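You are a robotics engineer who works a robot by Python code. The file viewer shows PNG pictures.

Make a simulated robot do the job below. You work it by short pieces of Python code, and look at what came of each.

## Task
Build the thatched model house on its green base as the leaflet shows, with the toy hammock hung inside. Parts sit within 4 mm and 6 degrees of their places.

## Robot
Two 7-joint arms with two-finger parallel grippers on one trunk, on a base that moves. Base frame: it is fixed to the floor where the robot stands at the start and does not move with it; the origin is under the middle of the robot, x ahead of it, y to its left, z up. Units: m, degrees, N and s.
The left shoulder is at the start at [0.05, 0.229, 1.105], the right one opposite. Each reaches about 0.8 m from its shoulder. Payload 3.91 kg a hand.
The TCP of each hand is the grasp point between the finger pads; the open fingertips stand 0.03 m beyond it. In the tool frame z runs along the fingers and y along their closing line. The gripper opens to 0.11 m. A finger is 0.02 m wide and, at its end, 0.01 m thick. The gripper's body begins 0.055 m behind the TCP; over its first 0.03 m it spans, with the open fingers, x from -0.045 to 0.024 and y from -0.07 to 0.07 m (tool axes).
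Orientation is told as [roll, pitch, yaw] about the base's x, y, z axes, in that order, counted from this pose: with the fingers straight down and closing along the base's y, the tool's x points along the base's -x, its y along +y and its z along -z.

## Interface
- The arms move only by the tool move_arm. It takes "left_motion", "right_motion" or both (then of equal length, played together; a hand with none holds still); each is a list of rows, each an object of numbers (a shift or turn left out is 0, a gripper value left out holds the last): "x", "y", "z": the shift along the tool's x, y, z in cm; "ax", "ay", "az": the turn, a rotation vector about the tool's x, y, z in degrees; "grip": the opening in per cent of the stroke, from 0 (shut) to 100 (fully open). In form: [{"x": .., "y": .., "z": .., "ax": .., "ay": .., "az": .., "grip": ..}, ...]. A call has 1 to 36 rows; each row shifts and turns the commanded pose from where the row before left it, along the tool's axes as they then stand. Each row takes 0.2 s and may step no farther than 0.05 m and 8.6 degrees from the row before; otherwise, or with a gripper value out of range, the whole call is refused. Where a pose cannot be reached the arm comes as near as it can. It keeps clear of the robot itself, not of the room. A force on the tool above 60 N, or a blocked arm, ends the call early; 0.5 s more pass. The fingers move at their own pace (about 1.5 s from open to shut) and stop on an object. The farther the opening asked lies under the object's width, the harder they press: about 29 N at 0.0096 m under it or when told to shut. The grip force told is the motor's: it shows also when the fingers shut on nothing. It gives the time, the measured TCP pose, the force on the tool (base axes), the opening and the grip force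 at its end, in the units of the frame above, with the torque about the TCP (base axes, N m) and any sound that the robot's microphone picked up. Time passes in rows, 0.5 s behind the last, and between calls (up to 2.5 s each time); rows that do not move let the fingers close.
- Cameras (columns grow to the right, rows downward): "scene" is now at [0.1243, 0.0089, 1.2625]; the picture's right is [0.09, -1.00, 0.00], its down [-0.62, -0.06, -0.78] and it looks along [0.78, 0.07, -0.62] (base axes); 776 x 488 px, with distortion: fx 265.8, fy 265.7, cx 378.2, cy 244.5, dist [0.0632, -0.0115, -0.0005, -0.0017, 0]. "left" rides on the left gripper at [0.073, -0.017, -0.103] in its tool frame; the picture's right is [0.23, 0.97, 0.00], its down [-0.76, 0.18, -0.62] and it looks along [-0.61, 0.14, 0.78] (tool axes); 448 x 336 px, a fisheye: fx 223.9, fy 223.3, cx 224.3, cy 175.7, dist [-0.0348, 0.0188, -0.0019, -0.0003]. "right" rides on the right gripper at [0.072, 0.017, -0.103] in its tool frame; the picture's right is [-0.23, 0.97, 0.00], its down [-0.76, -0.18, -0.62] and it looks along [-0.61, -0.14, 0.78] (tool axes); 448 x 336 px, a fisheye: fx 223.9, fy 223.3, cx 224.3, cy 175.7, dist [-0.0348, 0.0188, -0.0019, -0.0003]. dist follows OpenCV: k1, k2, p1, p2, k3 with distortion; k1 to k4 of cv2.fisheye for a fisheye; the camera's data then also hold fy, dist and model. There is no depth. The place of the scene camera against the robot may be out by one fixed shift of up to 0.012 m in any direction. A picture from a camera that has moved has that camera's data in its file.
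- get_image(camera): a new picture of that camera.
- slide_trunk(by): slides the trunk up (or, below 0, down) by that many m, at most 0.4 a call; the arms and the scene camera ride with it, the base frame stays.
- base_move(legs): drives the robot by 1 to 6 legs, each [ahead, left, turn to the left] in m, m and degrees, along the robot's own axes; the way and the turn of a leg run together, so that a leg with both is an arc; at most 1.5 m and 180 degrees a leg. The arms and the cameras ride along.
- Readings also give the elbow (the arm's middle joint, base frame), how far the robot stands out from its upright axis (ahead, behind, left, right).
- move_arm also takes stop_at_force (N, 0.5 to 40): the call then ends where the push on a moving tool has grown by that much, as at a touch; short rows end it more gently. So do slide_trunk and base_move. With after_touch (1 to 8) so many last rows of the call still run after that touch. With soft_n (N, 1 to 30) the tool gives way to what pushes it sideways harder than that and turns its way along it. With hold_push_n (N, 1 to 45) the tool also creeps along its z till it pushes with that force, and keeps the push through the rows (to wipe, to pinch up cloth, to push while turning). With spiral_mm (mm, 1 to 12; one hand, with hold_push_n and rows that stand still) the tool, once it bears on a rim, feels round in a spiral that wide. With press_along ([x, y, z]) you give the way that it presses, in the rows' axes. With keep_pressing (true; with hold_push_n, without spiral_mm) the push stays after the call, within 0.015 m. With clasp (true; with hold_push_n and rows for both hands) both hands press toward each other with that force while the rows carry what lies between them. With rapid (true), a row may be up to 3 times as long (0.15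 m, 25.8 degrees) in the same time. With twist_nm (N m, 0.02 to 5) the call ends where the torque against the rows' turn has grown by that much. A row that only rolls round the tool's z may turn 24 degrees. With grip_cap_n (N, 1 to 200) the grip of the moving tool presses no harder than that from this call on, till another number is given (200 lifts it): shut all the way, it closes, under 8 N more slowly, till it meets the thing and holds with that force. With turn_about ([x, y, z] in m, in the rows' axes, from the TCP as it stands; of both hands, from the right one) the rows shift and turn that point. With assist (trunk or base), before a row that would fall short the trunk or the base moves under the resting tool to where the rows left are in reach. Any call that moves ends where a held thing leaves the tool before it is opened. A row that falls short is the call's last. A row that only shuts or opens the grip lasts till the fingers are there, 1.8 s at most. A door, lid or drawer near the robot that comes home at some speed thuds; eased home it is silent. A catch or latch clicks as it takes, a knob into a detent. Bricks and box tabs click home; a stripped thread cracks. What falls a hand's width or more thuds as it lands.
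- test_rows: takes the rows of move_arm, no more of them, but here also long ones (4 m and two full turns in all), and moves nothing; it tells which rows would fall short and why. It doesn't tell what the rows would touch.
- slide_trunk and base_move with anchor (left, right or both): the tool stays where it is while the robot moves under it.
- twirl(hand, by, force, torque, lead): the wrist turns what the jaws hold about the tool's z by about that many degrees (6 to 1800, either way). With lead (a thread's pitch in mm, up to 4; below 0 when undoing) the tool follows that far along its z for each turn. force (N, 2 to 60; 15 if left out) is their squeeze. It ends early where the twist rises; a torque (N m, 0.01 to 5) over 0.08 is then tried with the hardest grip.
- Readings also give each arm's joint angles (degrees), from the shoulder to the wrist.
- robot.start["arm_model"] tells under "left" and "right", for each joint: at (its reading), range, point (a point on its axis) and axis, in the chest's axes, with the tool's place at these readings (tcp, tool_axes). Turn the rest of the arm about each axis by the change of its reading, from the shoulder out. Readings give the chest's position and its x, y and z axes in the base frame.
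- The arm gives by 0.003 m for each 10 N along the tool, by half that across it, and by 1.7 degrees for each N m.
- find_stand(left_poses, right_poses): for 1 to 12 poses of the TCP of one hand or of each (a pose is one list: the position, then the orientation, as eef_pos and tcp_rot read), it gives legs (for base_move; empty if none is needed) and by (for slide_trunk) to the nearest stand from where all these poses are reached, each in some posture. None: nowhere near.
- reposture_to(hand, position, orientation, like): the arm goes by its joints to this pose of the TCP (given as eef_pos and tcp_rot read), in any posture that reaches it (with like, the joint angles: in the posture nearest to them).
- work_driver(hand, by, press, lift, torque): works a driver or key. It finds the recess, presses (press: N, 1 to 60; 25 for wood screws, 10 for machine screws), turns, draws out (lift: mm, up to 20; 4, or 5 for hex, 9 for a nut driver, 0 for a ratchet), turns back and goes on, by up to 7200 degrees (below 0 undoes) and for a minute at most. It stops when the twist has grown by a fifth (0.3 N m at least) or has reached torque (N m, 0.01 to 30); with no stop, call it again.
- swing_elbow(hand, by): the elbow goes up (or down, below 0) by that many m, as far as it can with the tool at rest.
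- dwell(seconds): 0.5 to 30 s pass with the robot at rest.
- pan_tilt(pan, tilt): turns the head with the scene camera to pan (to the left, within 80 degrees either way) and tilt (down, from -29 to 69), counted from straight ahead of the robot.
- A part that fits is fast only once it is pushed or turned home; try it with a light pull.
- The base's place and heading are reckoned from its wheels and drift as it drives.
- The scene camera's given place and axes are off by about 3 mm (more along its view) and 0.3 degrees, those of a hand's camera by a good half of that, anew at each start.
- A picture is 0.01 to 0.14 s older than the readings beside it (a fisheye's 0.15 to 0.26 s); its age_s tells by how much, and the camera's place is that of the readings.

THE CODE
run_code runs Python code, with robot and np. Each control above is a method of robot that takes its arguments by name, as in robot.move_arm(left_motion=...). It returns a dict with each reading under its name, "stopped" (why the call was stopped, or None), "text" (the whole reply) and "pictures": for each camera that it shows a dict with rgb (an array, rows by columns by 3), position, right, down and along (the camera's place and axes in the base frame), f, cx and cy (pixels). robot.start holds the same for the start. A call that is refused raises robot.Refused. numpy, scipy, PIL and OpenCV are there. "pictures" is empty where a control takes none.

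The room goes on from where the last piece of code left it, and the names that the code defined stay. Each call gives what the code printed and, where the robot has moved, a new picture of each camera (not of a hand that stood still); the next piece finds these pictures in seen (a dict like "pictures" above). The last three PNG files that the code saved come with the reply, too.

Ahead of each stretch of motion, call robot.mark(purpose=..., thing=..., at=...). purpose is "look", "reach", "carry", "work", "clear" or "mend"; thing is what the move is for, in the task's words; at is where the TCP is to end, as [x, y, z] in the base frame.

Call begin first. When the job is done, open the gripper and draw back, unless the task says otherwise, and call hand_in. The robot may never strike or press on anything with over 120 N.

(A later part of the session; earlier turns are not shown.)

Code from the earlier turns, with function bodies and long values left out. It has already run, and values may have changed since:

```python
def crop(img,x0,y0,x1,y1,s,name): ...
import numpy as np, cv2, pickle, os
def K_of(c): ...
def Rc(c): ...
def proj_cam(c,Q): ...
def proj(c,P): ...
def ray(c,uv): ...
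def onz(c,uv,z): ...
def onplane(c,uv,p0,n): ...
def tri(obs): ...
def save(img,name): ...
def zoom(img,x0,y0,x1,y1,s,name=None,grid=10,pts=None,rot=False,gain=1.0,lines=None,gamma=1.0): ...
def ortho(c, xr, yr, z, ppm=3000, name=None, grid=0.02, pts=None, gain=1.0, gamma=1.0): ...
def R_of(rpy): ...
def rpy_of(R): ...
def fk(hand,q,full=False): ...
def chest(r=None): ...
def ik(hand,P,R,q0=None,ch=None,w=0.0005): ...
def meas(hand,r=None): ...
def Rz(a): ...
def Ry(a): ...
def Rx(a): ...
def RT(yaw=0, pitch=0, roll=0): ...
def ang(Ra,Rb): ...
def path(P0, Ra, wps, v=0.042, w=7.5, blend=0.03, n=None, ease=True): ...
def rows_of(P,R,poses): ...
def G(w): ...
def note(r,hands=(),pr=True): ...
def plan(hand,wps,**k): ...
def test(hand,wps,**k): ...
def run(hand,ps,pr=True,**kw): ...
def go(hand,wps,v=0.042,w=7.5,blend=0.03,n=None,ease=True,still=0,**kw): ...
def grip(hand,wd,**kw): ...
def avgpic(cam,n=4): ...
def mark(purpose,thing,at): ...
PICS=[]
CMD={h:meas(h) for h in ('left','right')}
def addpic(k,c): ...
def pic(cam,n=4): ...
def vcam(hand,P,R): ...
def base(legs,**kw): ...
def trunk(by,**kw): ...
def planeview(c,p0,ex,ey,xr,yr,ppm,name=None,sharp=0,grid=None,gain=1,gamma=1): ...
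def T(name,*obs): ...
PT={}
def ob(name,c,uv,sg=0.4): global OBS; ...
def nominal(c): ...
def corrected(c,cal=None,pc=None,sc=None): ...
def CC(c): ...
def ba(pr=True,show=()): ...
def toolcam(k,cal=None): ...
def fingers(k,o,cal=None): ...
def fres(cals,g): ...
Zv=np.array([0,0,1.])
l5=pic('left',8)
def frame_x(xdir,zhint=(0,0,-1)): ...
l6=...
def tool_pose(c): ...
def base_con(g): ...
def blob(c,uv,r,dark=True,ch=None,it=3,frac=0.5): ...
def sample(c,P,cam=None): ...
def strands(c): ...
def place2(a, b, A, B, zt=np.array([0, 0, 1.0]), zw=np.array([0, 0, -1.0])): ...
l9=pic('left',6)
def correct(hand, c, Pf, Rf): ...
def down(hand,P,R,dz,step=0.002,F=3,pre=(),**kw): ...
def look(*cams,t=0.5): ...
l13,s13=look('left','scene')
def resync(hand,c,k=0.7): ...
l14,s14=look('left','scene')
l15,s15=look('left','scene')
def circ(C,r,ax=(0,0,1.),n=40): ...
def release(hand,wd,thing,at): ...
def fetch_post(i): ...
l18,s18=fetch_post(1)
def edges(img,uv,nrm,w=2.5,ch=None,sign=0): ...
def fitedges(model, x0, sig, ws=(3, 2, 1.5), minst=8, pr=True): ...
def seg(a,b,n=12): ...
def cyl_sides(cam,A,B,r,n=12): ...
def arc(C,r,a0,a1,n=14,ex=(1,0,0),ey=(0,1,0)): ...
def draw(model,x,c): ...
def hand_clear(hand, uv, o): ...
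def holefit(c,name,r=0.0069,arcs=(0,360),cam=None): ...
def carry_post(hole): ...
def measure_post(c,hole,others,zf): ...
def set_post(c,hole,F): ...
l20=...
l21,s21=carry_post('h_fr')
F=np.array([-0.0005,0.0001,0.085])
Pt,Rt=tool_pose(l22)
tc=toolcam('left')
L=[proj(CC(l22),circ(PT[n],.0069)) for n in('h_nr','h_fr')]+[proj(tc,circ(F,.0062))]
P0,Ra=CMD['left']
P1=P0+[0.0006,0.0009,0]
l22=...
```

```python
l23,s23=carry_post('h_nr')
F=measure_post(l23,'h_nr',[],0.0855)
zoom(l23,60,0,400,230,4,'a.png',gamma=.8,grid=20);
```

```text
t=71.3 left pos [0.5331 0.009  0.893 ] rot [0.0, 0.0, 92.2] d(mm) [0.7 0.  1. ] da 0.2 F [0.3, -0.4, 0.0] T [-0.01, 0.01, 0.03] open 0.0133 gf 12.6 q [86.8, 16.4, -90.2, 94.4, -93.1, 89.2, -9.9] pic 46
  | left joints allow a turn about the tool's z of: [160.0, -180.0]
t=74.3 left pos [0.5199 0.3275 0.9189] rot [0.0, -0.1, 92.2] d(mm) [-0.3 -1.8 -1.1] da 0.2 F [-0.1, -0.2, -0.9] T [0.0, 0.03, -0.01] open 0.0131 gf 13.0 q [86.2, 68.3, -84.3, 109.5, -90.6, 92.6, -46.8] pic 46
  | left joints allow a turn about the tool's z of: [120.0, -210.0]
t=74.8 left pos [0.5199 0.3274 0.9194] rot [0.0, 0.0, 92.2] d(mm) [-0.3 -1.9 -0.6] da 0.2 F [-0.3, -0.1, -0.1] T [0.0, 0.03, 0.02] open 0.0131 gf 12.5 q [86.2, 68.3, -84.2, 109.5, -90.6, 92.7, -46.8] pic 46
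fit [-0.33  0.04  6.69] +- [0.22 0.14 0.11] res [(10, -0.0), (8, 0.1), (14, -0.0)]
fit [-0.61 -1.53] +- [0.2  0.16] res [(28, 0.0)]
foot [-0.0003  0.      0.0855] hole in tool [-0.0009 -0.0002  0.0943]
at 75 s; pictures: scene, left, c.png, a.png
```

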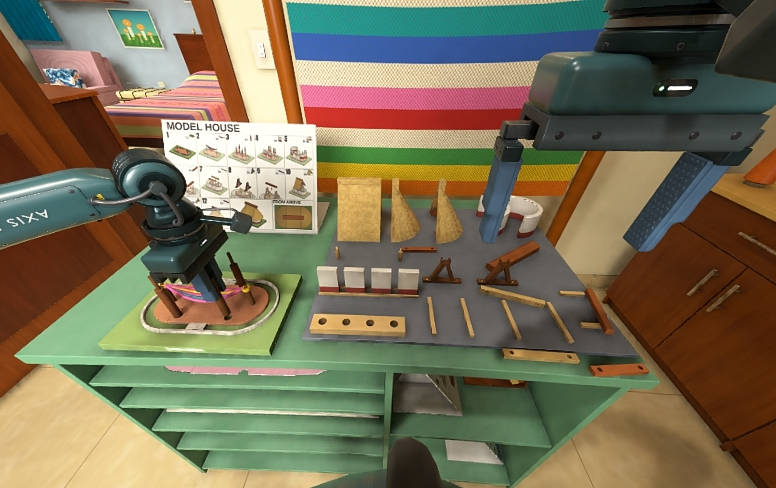

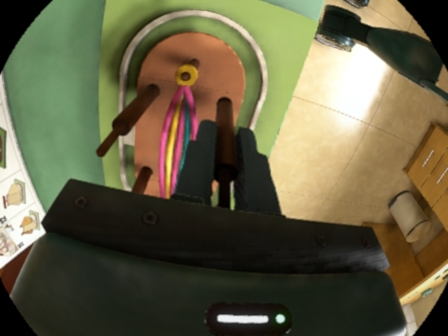

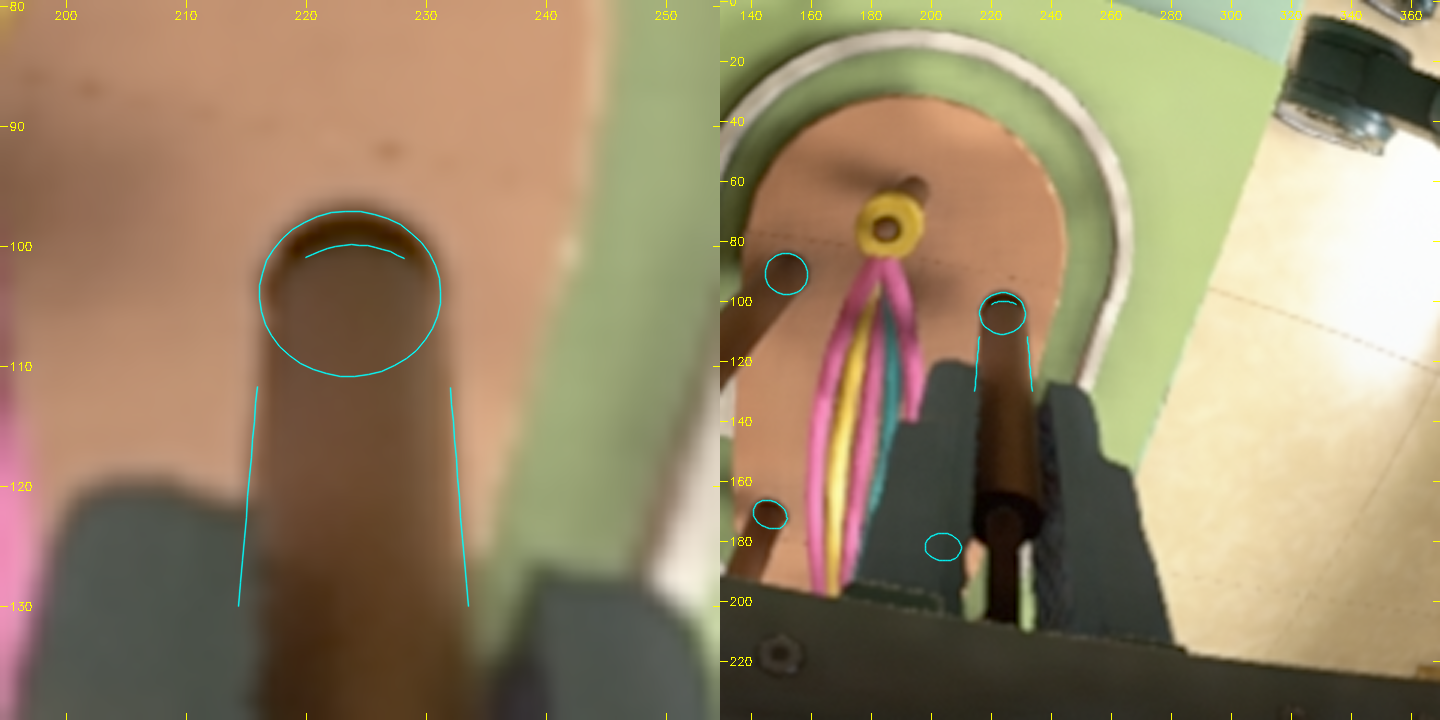

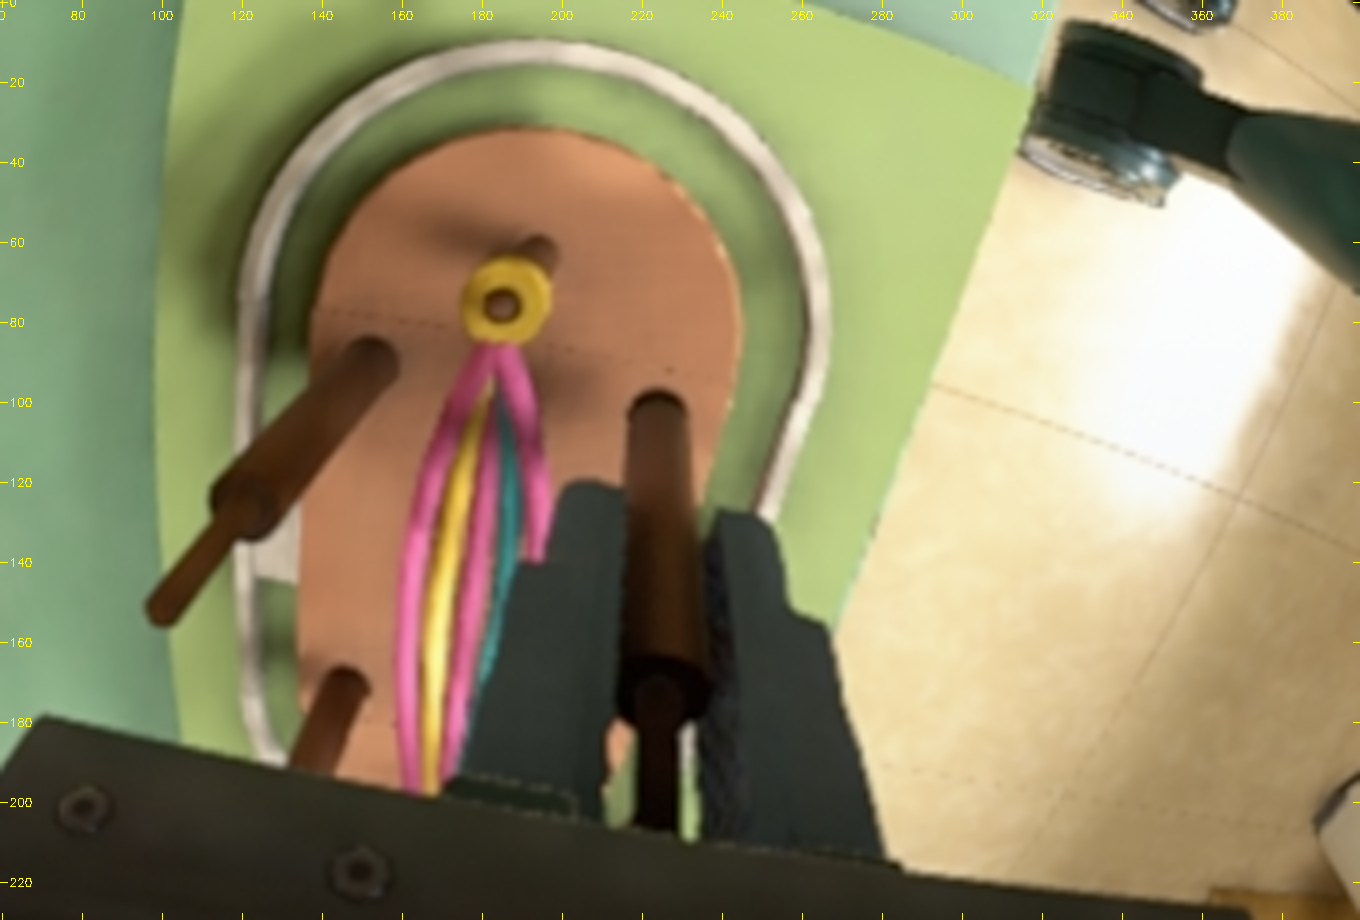

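```python
F=np.array([-0.0002,0.0,0.0855])
d=set_post(l23,'h_nr',F)
def house():
    H=[PT[k] for k in('h_nr','h_nl','h_fl','h_fr')]; c=np.mean(H,0); a=(H[1]+H[2]-H[0]-H[3]); a[2]=0; a/=np.linalg.norm(a)
    return c,a,np.cross(a,Zv)
HC,HA,HB=house(); print(HC,HA,HB,np.degrees(np.arctan2(HA[1],HA[0])))
def hview(c,z,name=None,ar=(-.14,.14),br=(-.085,.085),ppm=5000,**k):
    HC,HA,HB=house()
    return planeview(CC(c),np.r_[HC[:2],z],-HA,HB,ar,br,ppm,name,grid=0.01,**k)
hview(l9,HC[2],'a.png',ar=(-.1,.12)); hview(l21,HC[2],'b.png',ar=(-.06,.14)); hview(l15,HC[2],'c.png',ar=(-.14,.08));
```

```text
resync [ 0.1 -1.1 -0.4] [0.05 0.17 0.07]
[ 0.107   0.6894 -8.7979]
t=77.4 left pos [0.5198 0.329  0.8906] rot [-0.1, -0.1, 92.2] d(mm) [0. 0. 0.] da 0.0 F [-0.2, 0.2, 0.5] T [0.03, -0.03, 0.01] open 0.0131 gf 13.0 q [82.7, 68.3, -85.6, 109.4, -93.4, 88.7, -47.0] pic 48
STOPPED stopped in row 9 (left hand): the force on the tool changed by as much as was asked; the commanded pose now lies on the row's line, as far along as the tool got
  | left joints allow a turn about the tool's z of: [120.0, -220.0] | stopped in row 9 (left hand): the force on the tool changed by as much as was asked; the commanded pose now lies on the row's line, as far along as the tool got
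depth 0.020220327598083676
[0.5528 0.3782 0.8253] [-0.0289  0.9996  0.    ] [ 0.9996  0.0289 -0.    ] 91.65657478192084
at 77 s; pictures: scene, left, a.png, b.png, c.png
```

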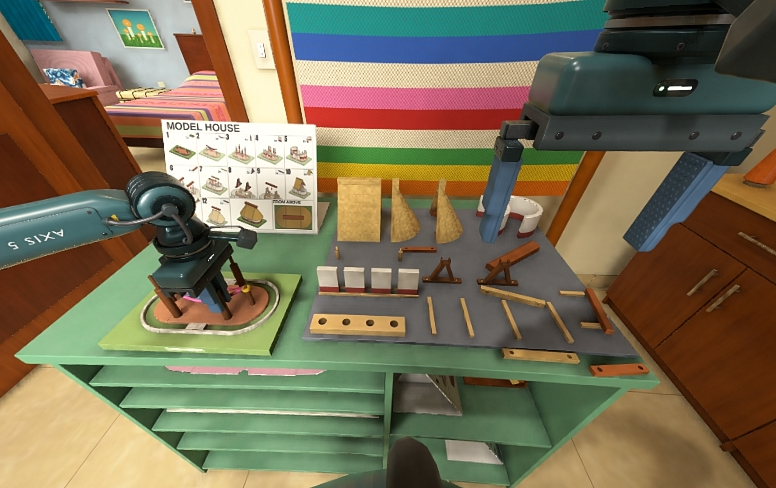

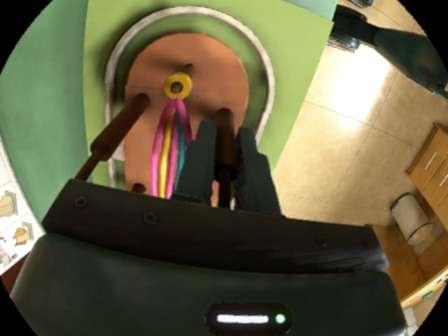

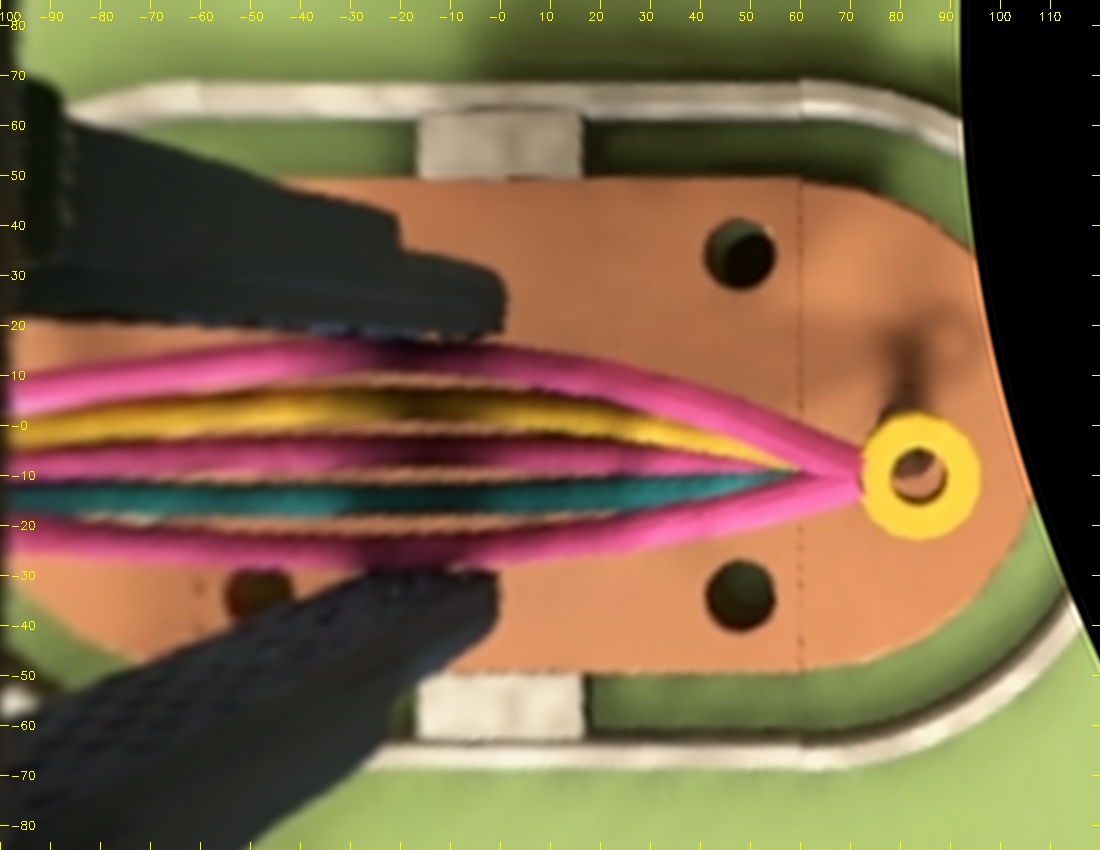

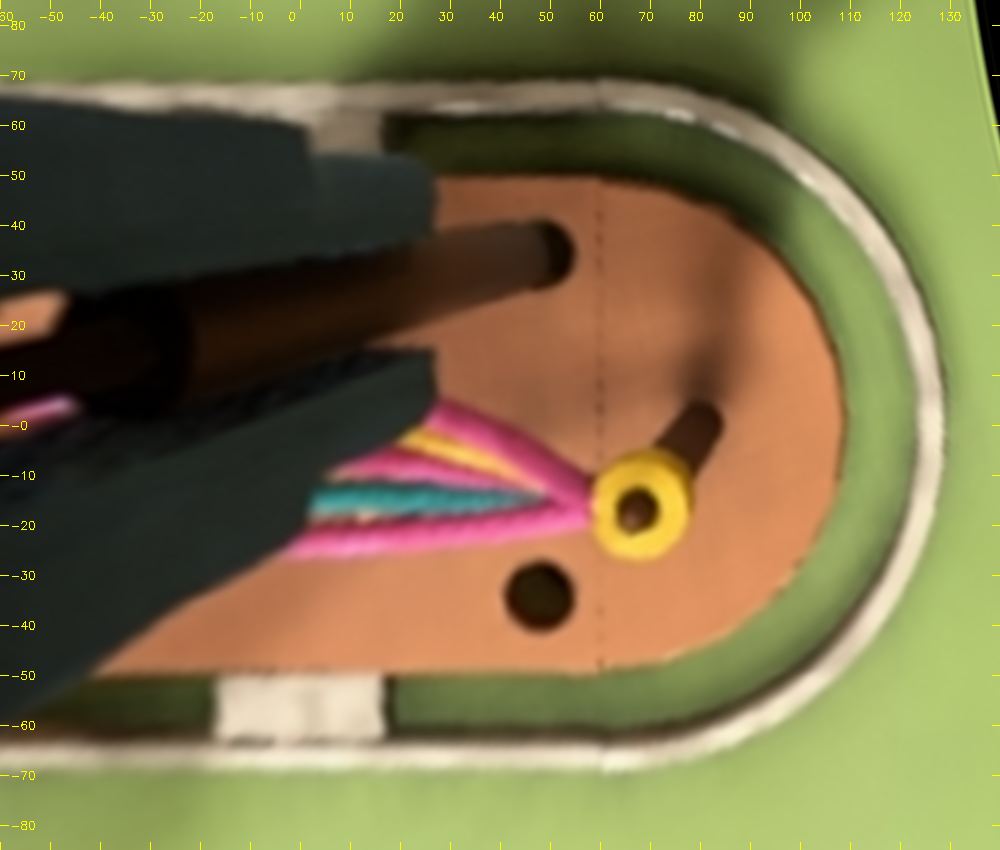

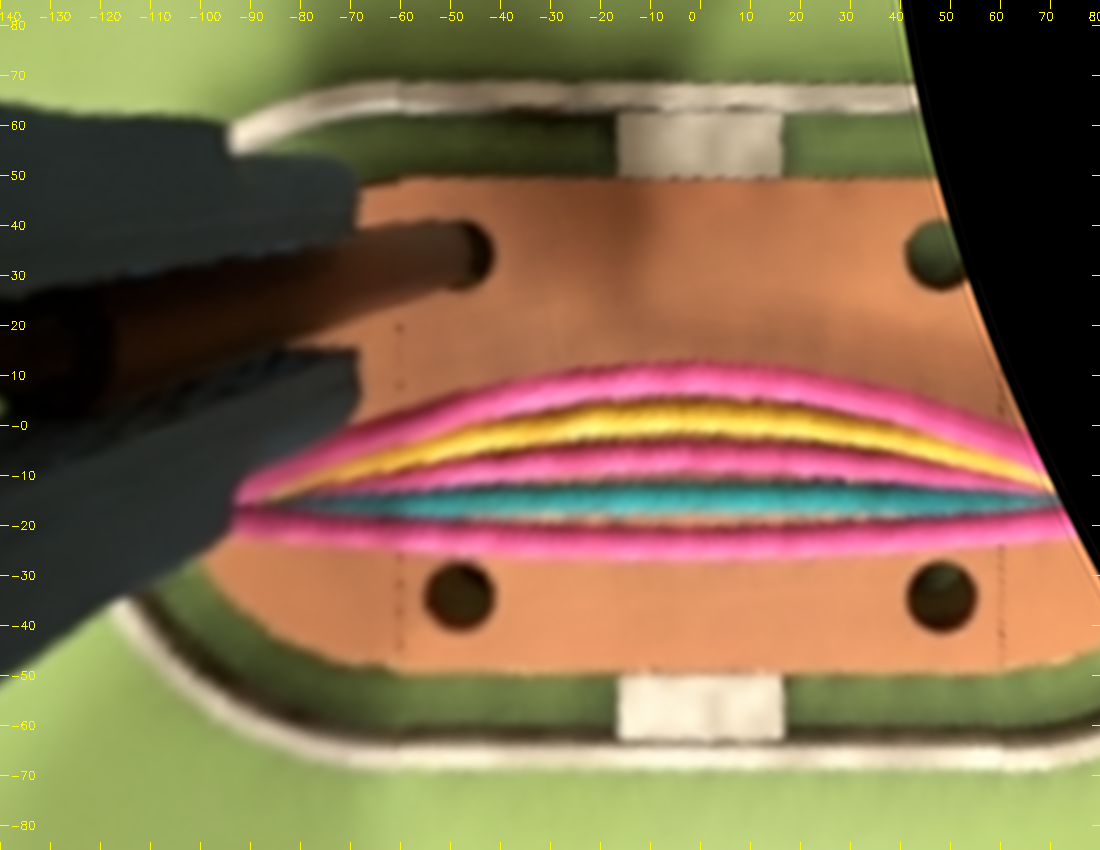

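```python
a=zoom(l18,55,0,155,200,5,gamma=.8); b=zoom(l22,55,0,155,200,5,gamma=.8); c_=zoom(l14,55,0,155,200,5,gamma=.8)
save(np.hstack([a,b,c_]),'a.png')
o=np.vstack([ortho(CC(c),(0.595,0.645),(-0.06,0.19),0.877,5000,grid=0.01) for c in (l14,l18,l20,l22)]); save(o,'b.png')
```

```text
at 77 s; pictures: a.png, b.png
```

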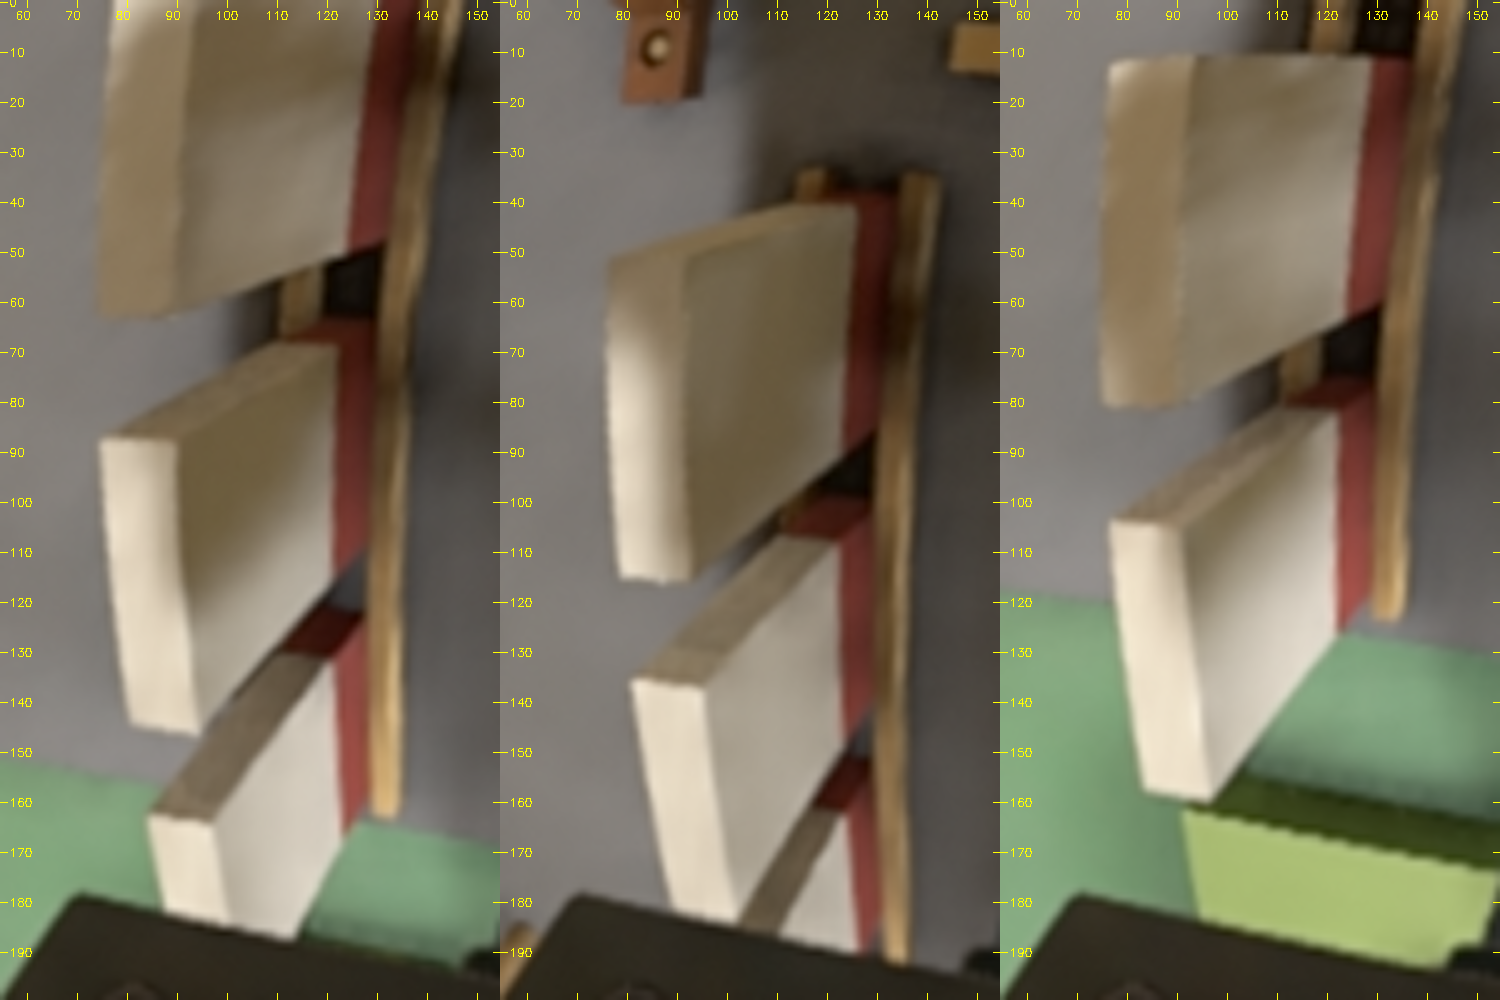

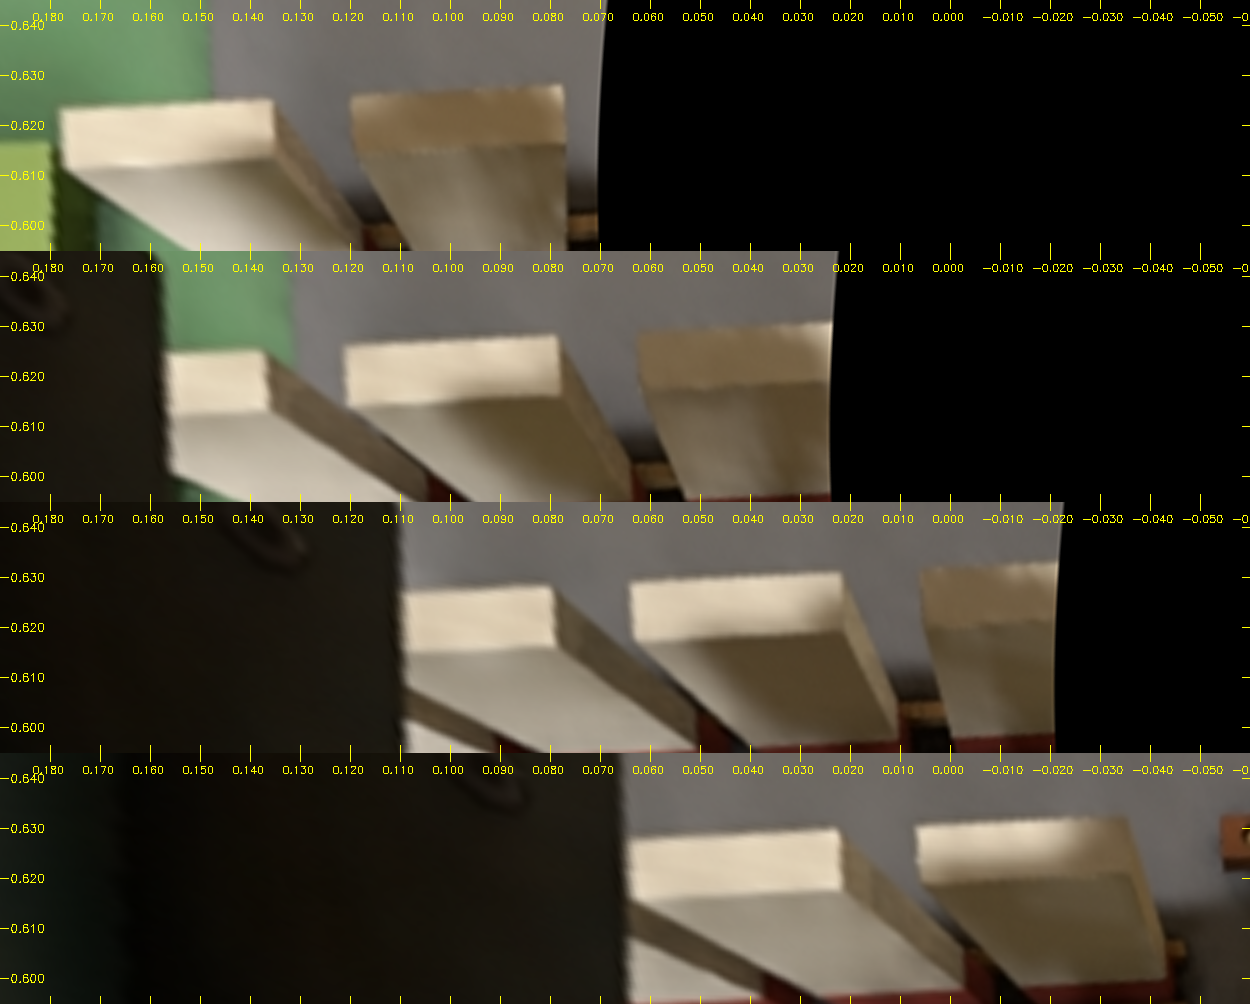

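```python
def mk_of(c): return (lambda uv:hand_clear(c['cam'],uv,c['opening'])) if c['cam']!='scene' else None
def rect(C,ea,eb,La,Lb,n=(12,5),m=0.12):
    C=np.array(C,float); ea=np.array(ea,float); eb=np.array(eb,float); k=1-m*2
    return [seg(C+s*eb*Lb/2-ea*La/2*k,C+s*eb*Lb/2+ea*La/2*k,n[0]) for s in(-1,1)]+[seg(C+s*ea*La/2-eb*Lb/2*.6,C+s*ea*La/2+eb*Lb/2*.6,n[1]) for s in(-1,1)]
cams={c['id']:CC(c) for c in (l14,l18,l20,l22,l13,l5,l6)}
use={l14['id']:(0,1),l18['id']:(0,1,2),l20['id']:(1,2,3),l22['id']:(2,3),l13['id']:(0,1)}
def wm(x):
    W,Tt,z,yaw=x[:4]; ea=Rz(yaw)@[1,0,0]; eb=np.cross(ea,Zv); out=[]
    for i,ws in use.items():
        for k in ws:
            for L in rect(np.r_[x[4+2*k:6+2*k],z]*1e-3,ea,eb,W*1e-3,Tt*1e-3): out.append((cams[i],PICS[i]['rgb'],L,dict(mask=mk_of(PICS[i]))))
    return out
xw=fitedges(wm,[41.5,11.5,879.5,92.6,616.8,154.8,619.2,98.3,621.8,41.8,624.2,-14.5],[1,1,3,1]+[2]*8,pr=False); print(xw.round(2))
save(np.hstack([zoom(c,55,0,155,200,5,gamma=.8,lines=draw(wm,xw,c)) for c in (l14,l18,l22)]),'a.png')
```

```text
[ 41.58  11.41 879.85  93.16 616.3  154.68 619.27  97.87 622.15  41.07 624.11 -15.62]
at 77 s; pictures: a.png
```

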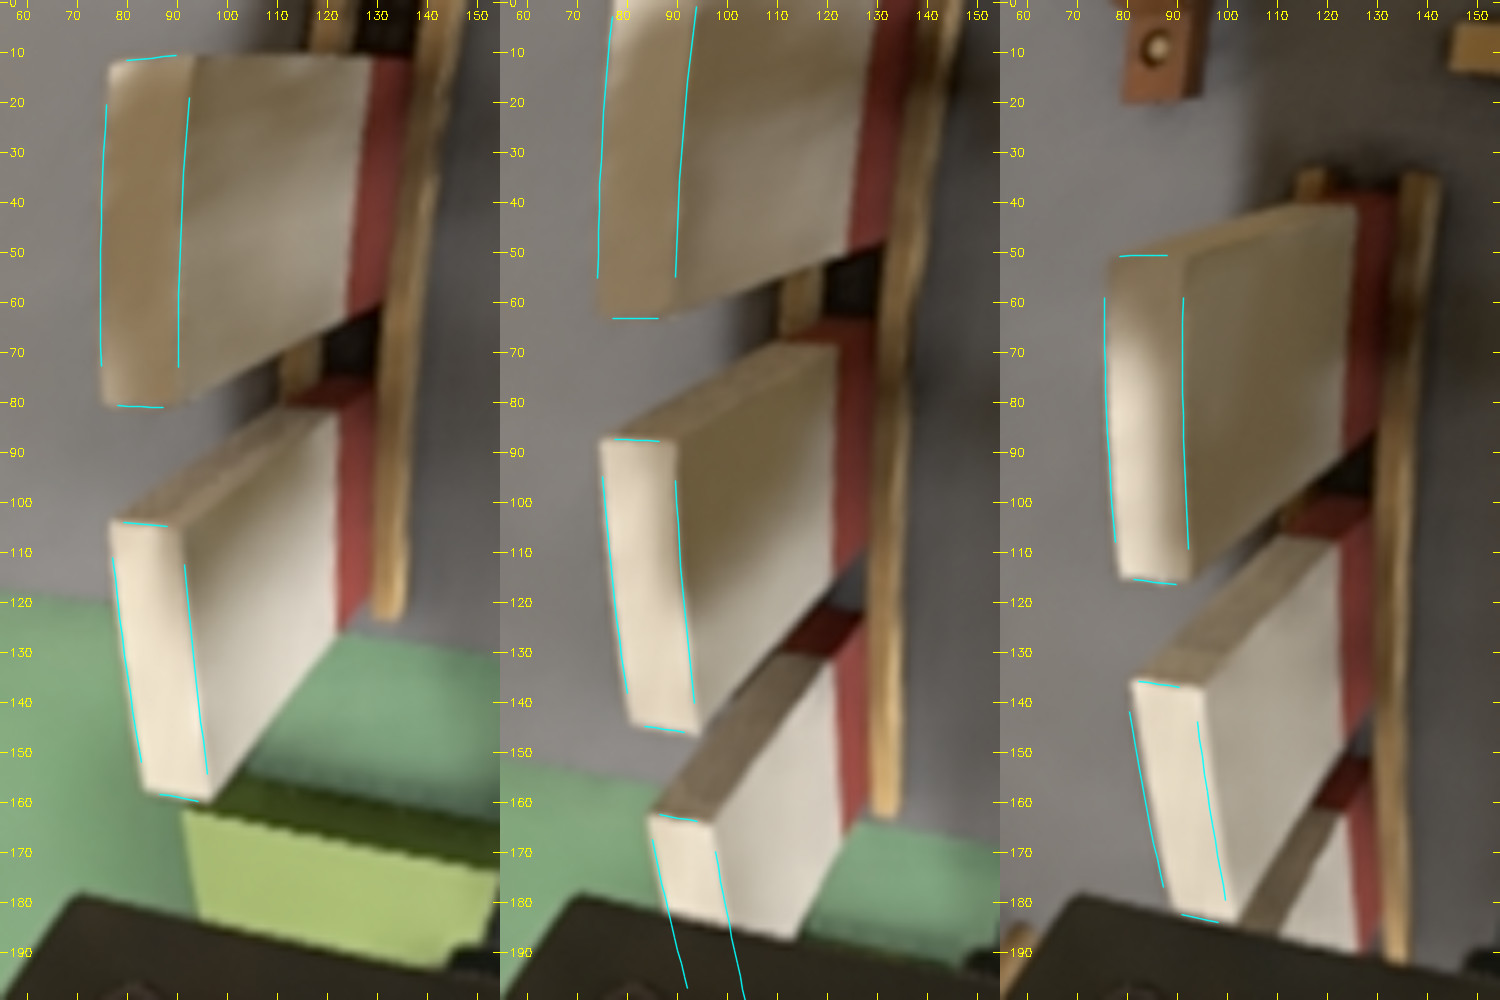

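```python
WALLS=[np.array(p) for p in[(0.6163,0.1547,0),(0.6190,0.0979,0),(0.6217,0.0411,0),(0.6241,-0.0156,0)]]
WYAW=92.65; RW=RT(WYAW); WA=Rz(WYAW)@[1.,0,0]; ZW=0.886; WW=0.0416; WT=0.0114
SLOT=[(1,1),(1,-1),(-1,1),(-1,-1)]  # (side along, side across)
def wallmodel(c,tc,x0,top,bot=None):
    # wall in the tool frame: x = centre x, y, top z, yaw, pitch
    mk=mk_of(c)
    def m(x):
        R=Rz(x[3])@Ry(x[4]); C=np.array(x[:3])*1e-3; f=lambda P:C+np.array(P)@R.T
        out=[(tc,c['rgb'],f(L),dict(mask=mk)) for L in rect((0,0,0),(1,0,0),(0,1,0),WW,WT)]
        if bot:
            out+=[(tc,c['rgb'],f(seg((WW/2,s*WT/2,.03),(WW/2,s*WT/2,.066))),dict(mask=mk)) for s in(1,)]
            out+=[(tc,c['rgb'],f(seg((WW/2,-WT*.3,0.0575),(WW/2,WT*.3,0.0575),5)),dict(mask=mk,wt=0.0))]
        return out
    return m
def fetch_wall(i):
    P0,Ra=CMD['left']; Pg=WALLS[i]-SLOT[i][0]*0.012*WA+ZW*Zv
    mark('reach','flat wall panel',Pg)
    top=0.984
    wps=[(np.r_[P0[:2],0.955],Ra),(np.r_[P0[:2]+[0.003,-0.01],top],Ra),(np.r_[(Pg[0]+P0[0])/2,0.28,top],Ra),(np.r_[Pg[:2]+[0,0.01],0.955],RW,G(0.03)),(np.r_[Pg[:2],0.925],RW,G(0.03)),(Pg,RW,G(0.03))]
    go('left',wps,blend=.018)
    c,s=look('left','scene'); tc=toolcam('left')
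    m=wallmodel(c,tc,None,None); x=fitedges(m,[-SLOT[i][0]*12,0,6,0,0],[2,2,.7,1,.3])
    zoom(c,170,70,280,215,7,'a.png',gamma=.8,lines=draw(m,x,c))
    zoom(s,135,230,290,335,8,'b.png',gamma=.8)
    return c,s,x
release('left',0.020,'post',CMD['left'][0]+0.09*Zv)
l24,s24,xw1=fetch_wall(0)
```

```text
t=80.8 left pos [0.6159 0.1443 0.8872] rot [0.2, 0.0, 92.7] d(mm) [-1.   1.6  1.2] da 0.2 F [0.1, 0.8, -0.5] T [-0.03, 0.01, 0.0] open 0.0301 gf 0.0 q [84.0, 31.2, -86.2, 85.1, -95.1, 90.4, -33.7] pic 48
  | left joints allow a turn about the tool's z of: [130.0, -200.0]
t=81.3 left pos [0.6158 0.1444 0.8876] rot [0.2, 0.1, 92.7] d(mm) [-1.1  1.7  1.6] da 0.2 F [0.1, 0.6, 0.4] T [0.0, -0.03, -0.01] open 0.0301 gf 0.1 q [84.0, 31.3, -86.2, 85.2, -95.0, 90.4, -33.7] pic 48
fit [-10.7   -1.85   5.87  -1.2    1.8 ] +- [0.45 0.11 0.62 0.42 0.56] res [(8, 0.2), (12, -0.2), (5, 0.1), (5, -0.0)]
at 81 s; pictures: scene, left, a.png, b.png
```

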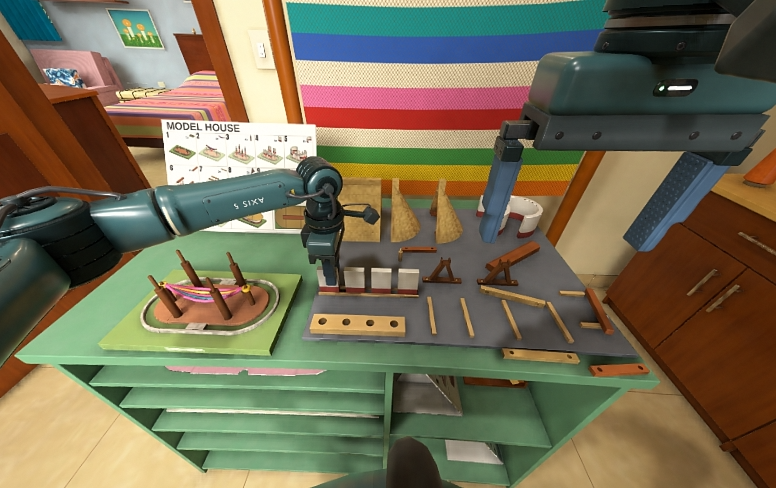

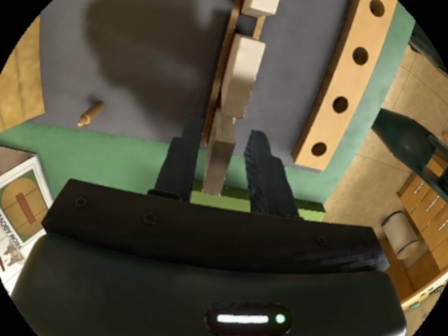

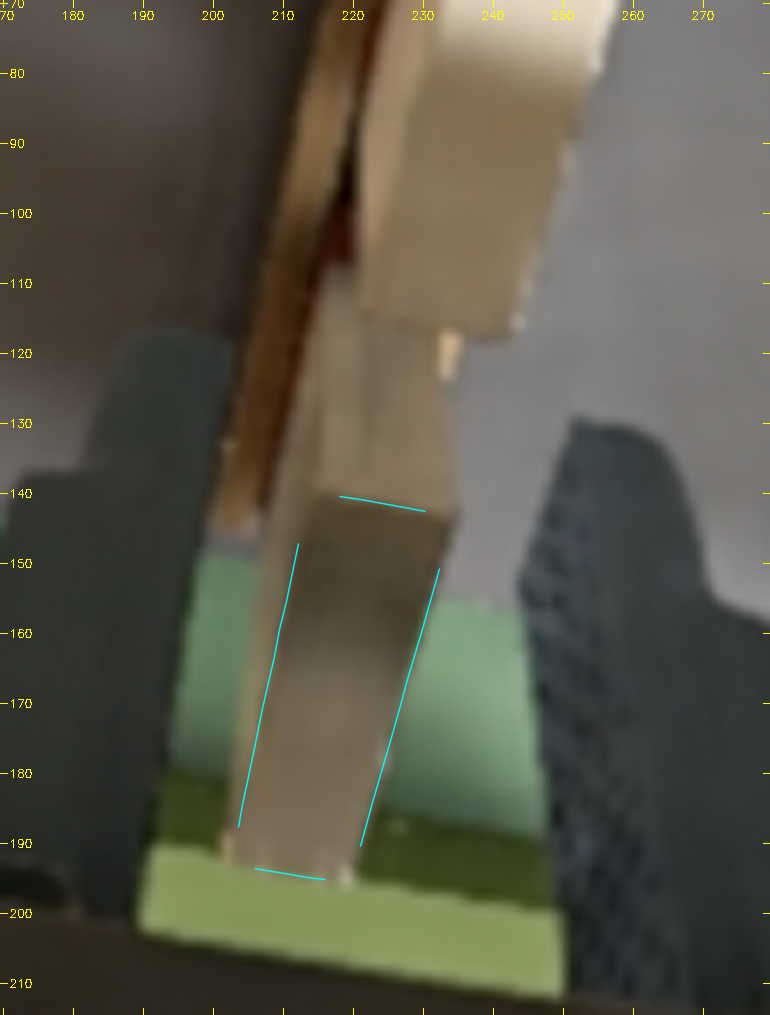

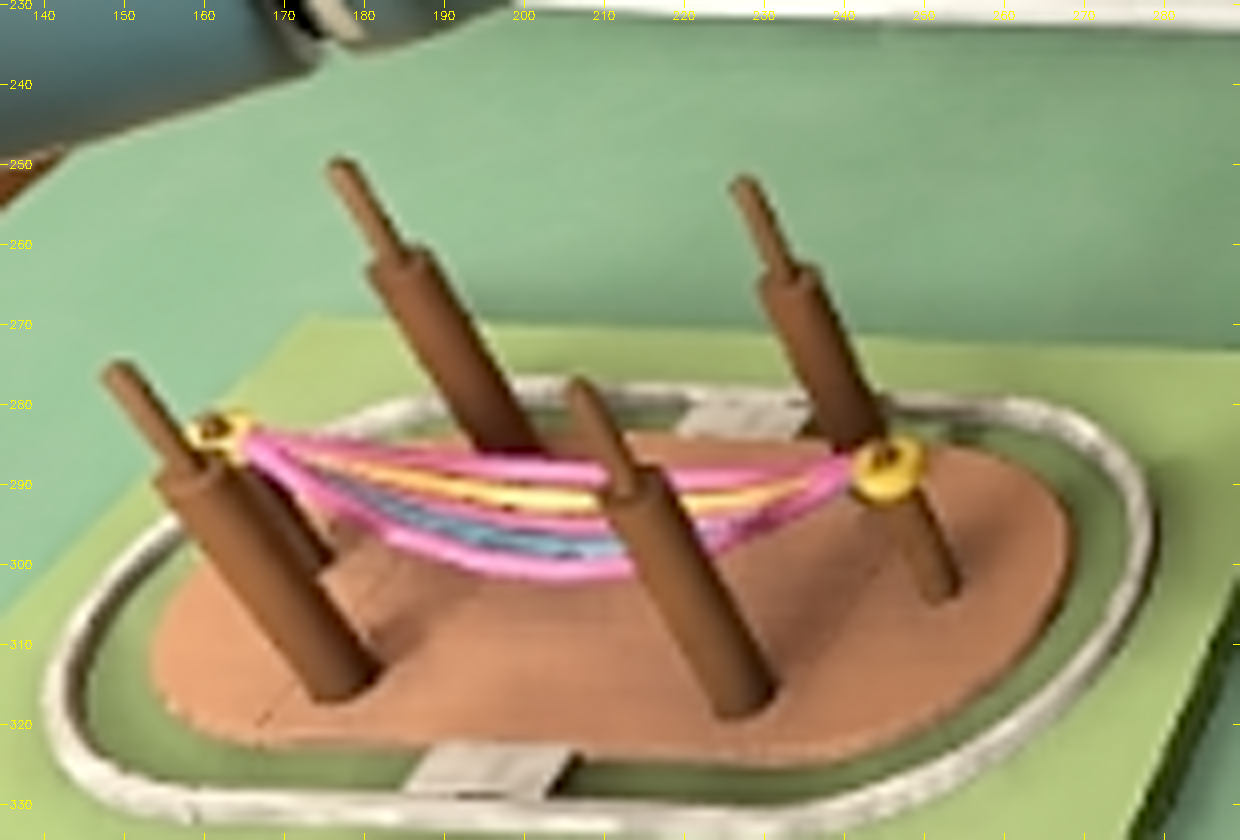

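```python
def close(hand,shift=(0,0,0),cap=15,dR=None):
    P,R=CMD[hand]; P1=P+R@np.array(shift,float); R1=R if dR is None else R@dR
    return run(hand,[(P1,R1,0),(P1,R1,0)],grip_cap_n=cap)
def carry_wall(i,xw):
    close('left',(0,xw[1]*1e-3*.9,0))
    HC,HA,HB=house(); sa,sb=SLOT[i]; RH=RT(np.degrees(np.arctan2(HA[1],HA[0])))
    H=HC*[1,1,0]+sa*0.0385*HA+sb*0.056*HB+xw[0]*1e-3*HA
    P0,Ra=CMD['left']; mark('carry','flat wall panel',H+0.898*Zv)
    top=0.985
    wps=[(P0+0.04*Zv,Ra),(np.r_[P0[:2]+[0,0.01],top],Ra),(np.r_[H[0]+sb*0.006,0.27,top],RH),(np.r_[H[:2]+[sb*.003,-0.005],top],RH),(H+0.95*Zv,RH),(H+0.914*Zv,RH)]
    go('left',wps,blend=.02)
    return look('left','scene')
l25,s25=carry_wall(0,xw1)
HC,HA,HB=house()
def hp(a,b,z=None): return np.r_[HC[:2],HC[2] if z is None else z]+a*HA+b*HB
def groove_lines(cam):
    L=[]
    for sb in(-1,1):
        L+=[seg(hp(-.06,sb*.0495),hp(.06,sb*.0495),24),seg(hp(-.06,sb*.063),hp(.06,sb*.063),24)]
        L+=[seg(hp(sa*.0165,sb*.0495),hp(sa*.0165,sb*.063),4) for sa in(-1,1)]
    return [proj(cam,l) for l in L]
def box_lines(cam,C,R,d):
    C=np.array(C,float); d=np.array(d)/2; L=[]
    for k in range(3):
        i,j=[q for q in range(3) if q!=k]
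        for s in(-1,1):
            for t in(-1,1):
                a=np.zeros(3); a[i]=s*d[i]; a[j]=t*d[j]; b=a.copy(); a[k]=-d[k]; b[k]=d[k]
                L.append(proj(cam,seg(C+R@a,C+R@b,8)))
    return L
tc=toolcam('left')
L=groove_lines(CC(l25))+box_lines(tc,(xw1[0]*1e-3,0,0.006+0.036),np.eye(3),(WW,WT,0.072))
save(np.hstack([zoom(l25,175,50,265,210,7,gamma=.8,lines=L),zoom(l25,175,50,265,210,7,gamma=.8)]),'a.png')
```

```text
t=82.2 left pos [0.6188 0.1432 0.885 ] rot [0.2, 0.1, 92.7] d(mm) [ 0.3  0.4 -1. ] da 0.2 F [0.2, 0.4, 0.0] T [-0.04, 0.0, 0.01] open 0.0153 gf 0.0 q [84.1, 30.9, -86.2, 84.4, -95.0, 90.4, -34.1] pic 50
  | left joints allow a turn about the tool's z of: [130.0, -200.0]
t=85.0 left pos [0.607  0.4079 0.9132] rot [0.0, 0.1, 92.1] d(mm) [-1.   0.3 -0.8] da 0.5 F [-0.5, -0.6, -0.5] T [0.02, -0.01, 0.01] open 0.0111 gf 13.4 q [85.0, 60.5, -83.0, 80.4, -92.8, 92.2, -68.3] pic 50
  | left joints allow a turn about the tool's z of: [100.0, -240.0]
t=85.5 left pos [0.607  0.4077 0.9134] rot [0.0, 0.1, 92.1] d(mm) [-1.   0.1 -0.6] da 0.5 F [-0.2, -0.1, 0.1] T [-0.01, 0.02, 0.0] open 0.0111 gf 13.3 q [85.0, 60.5, -83.0, 80.4, -92.8, 92.2, -68.3] pic 50
at 86 s; pictures: scene, left, a.png
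```

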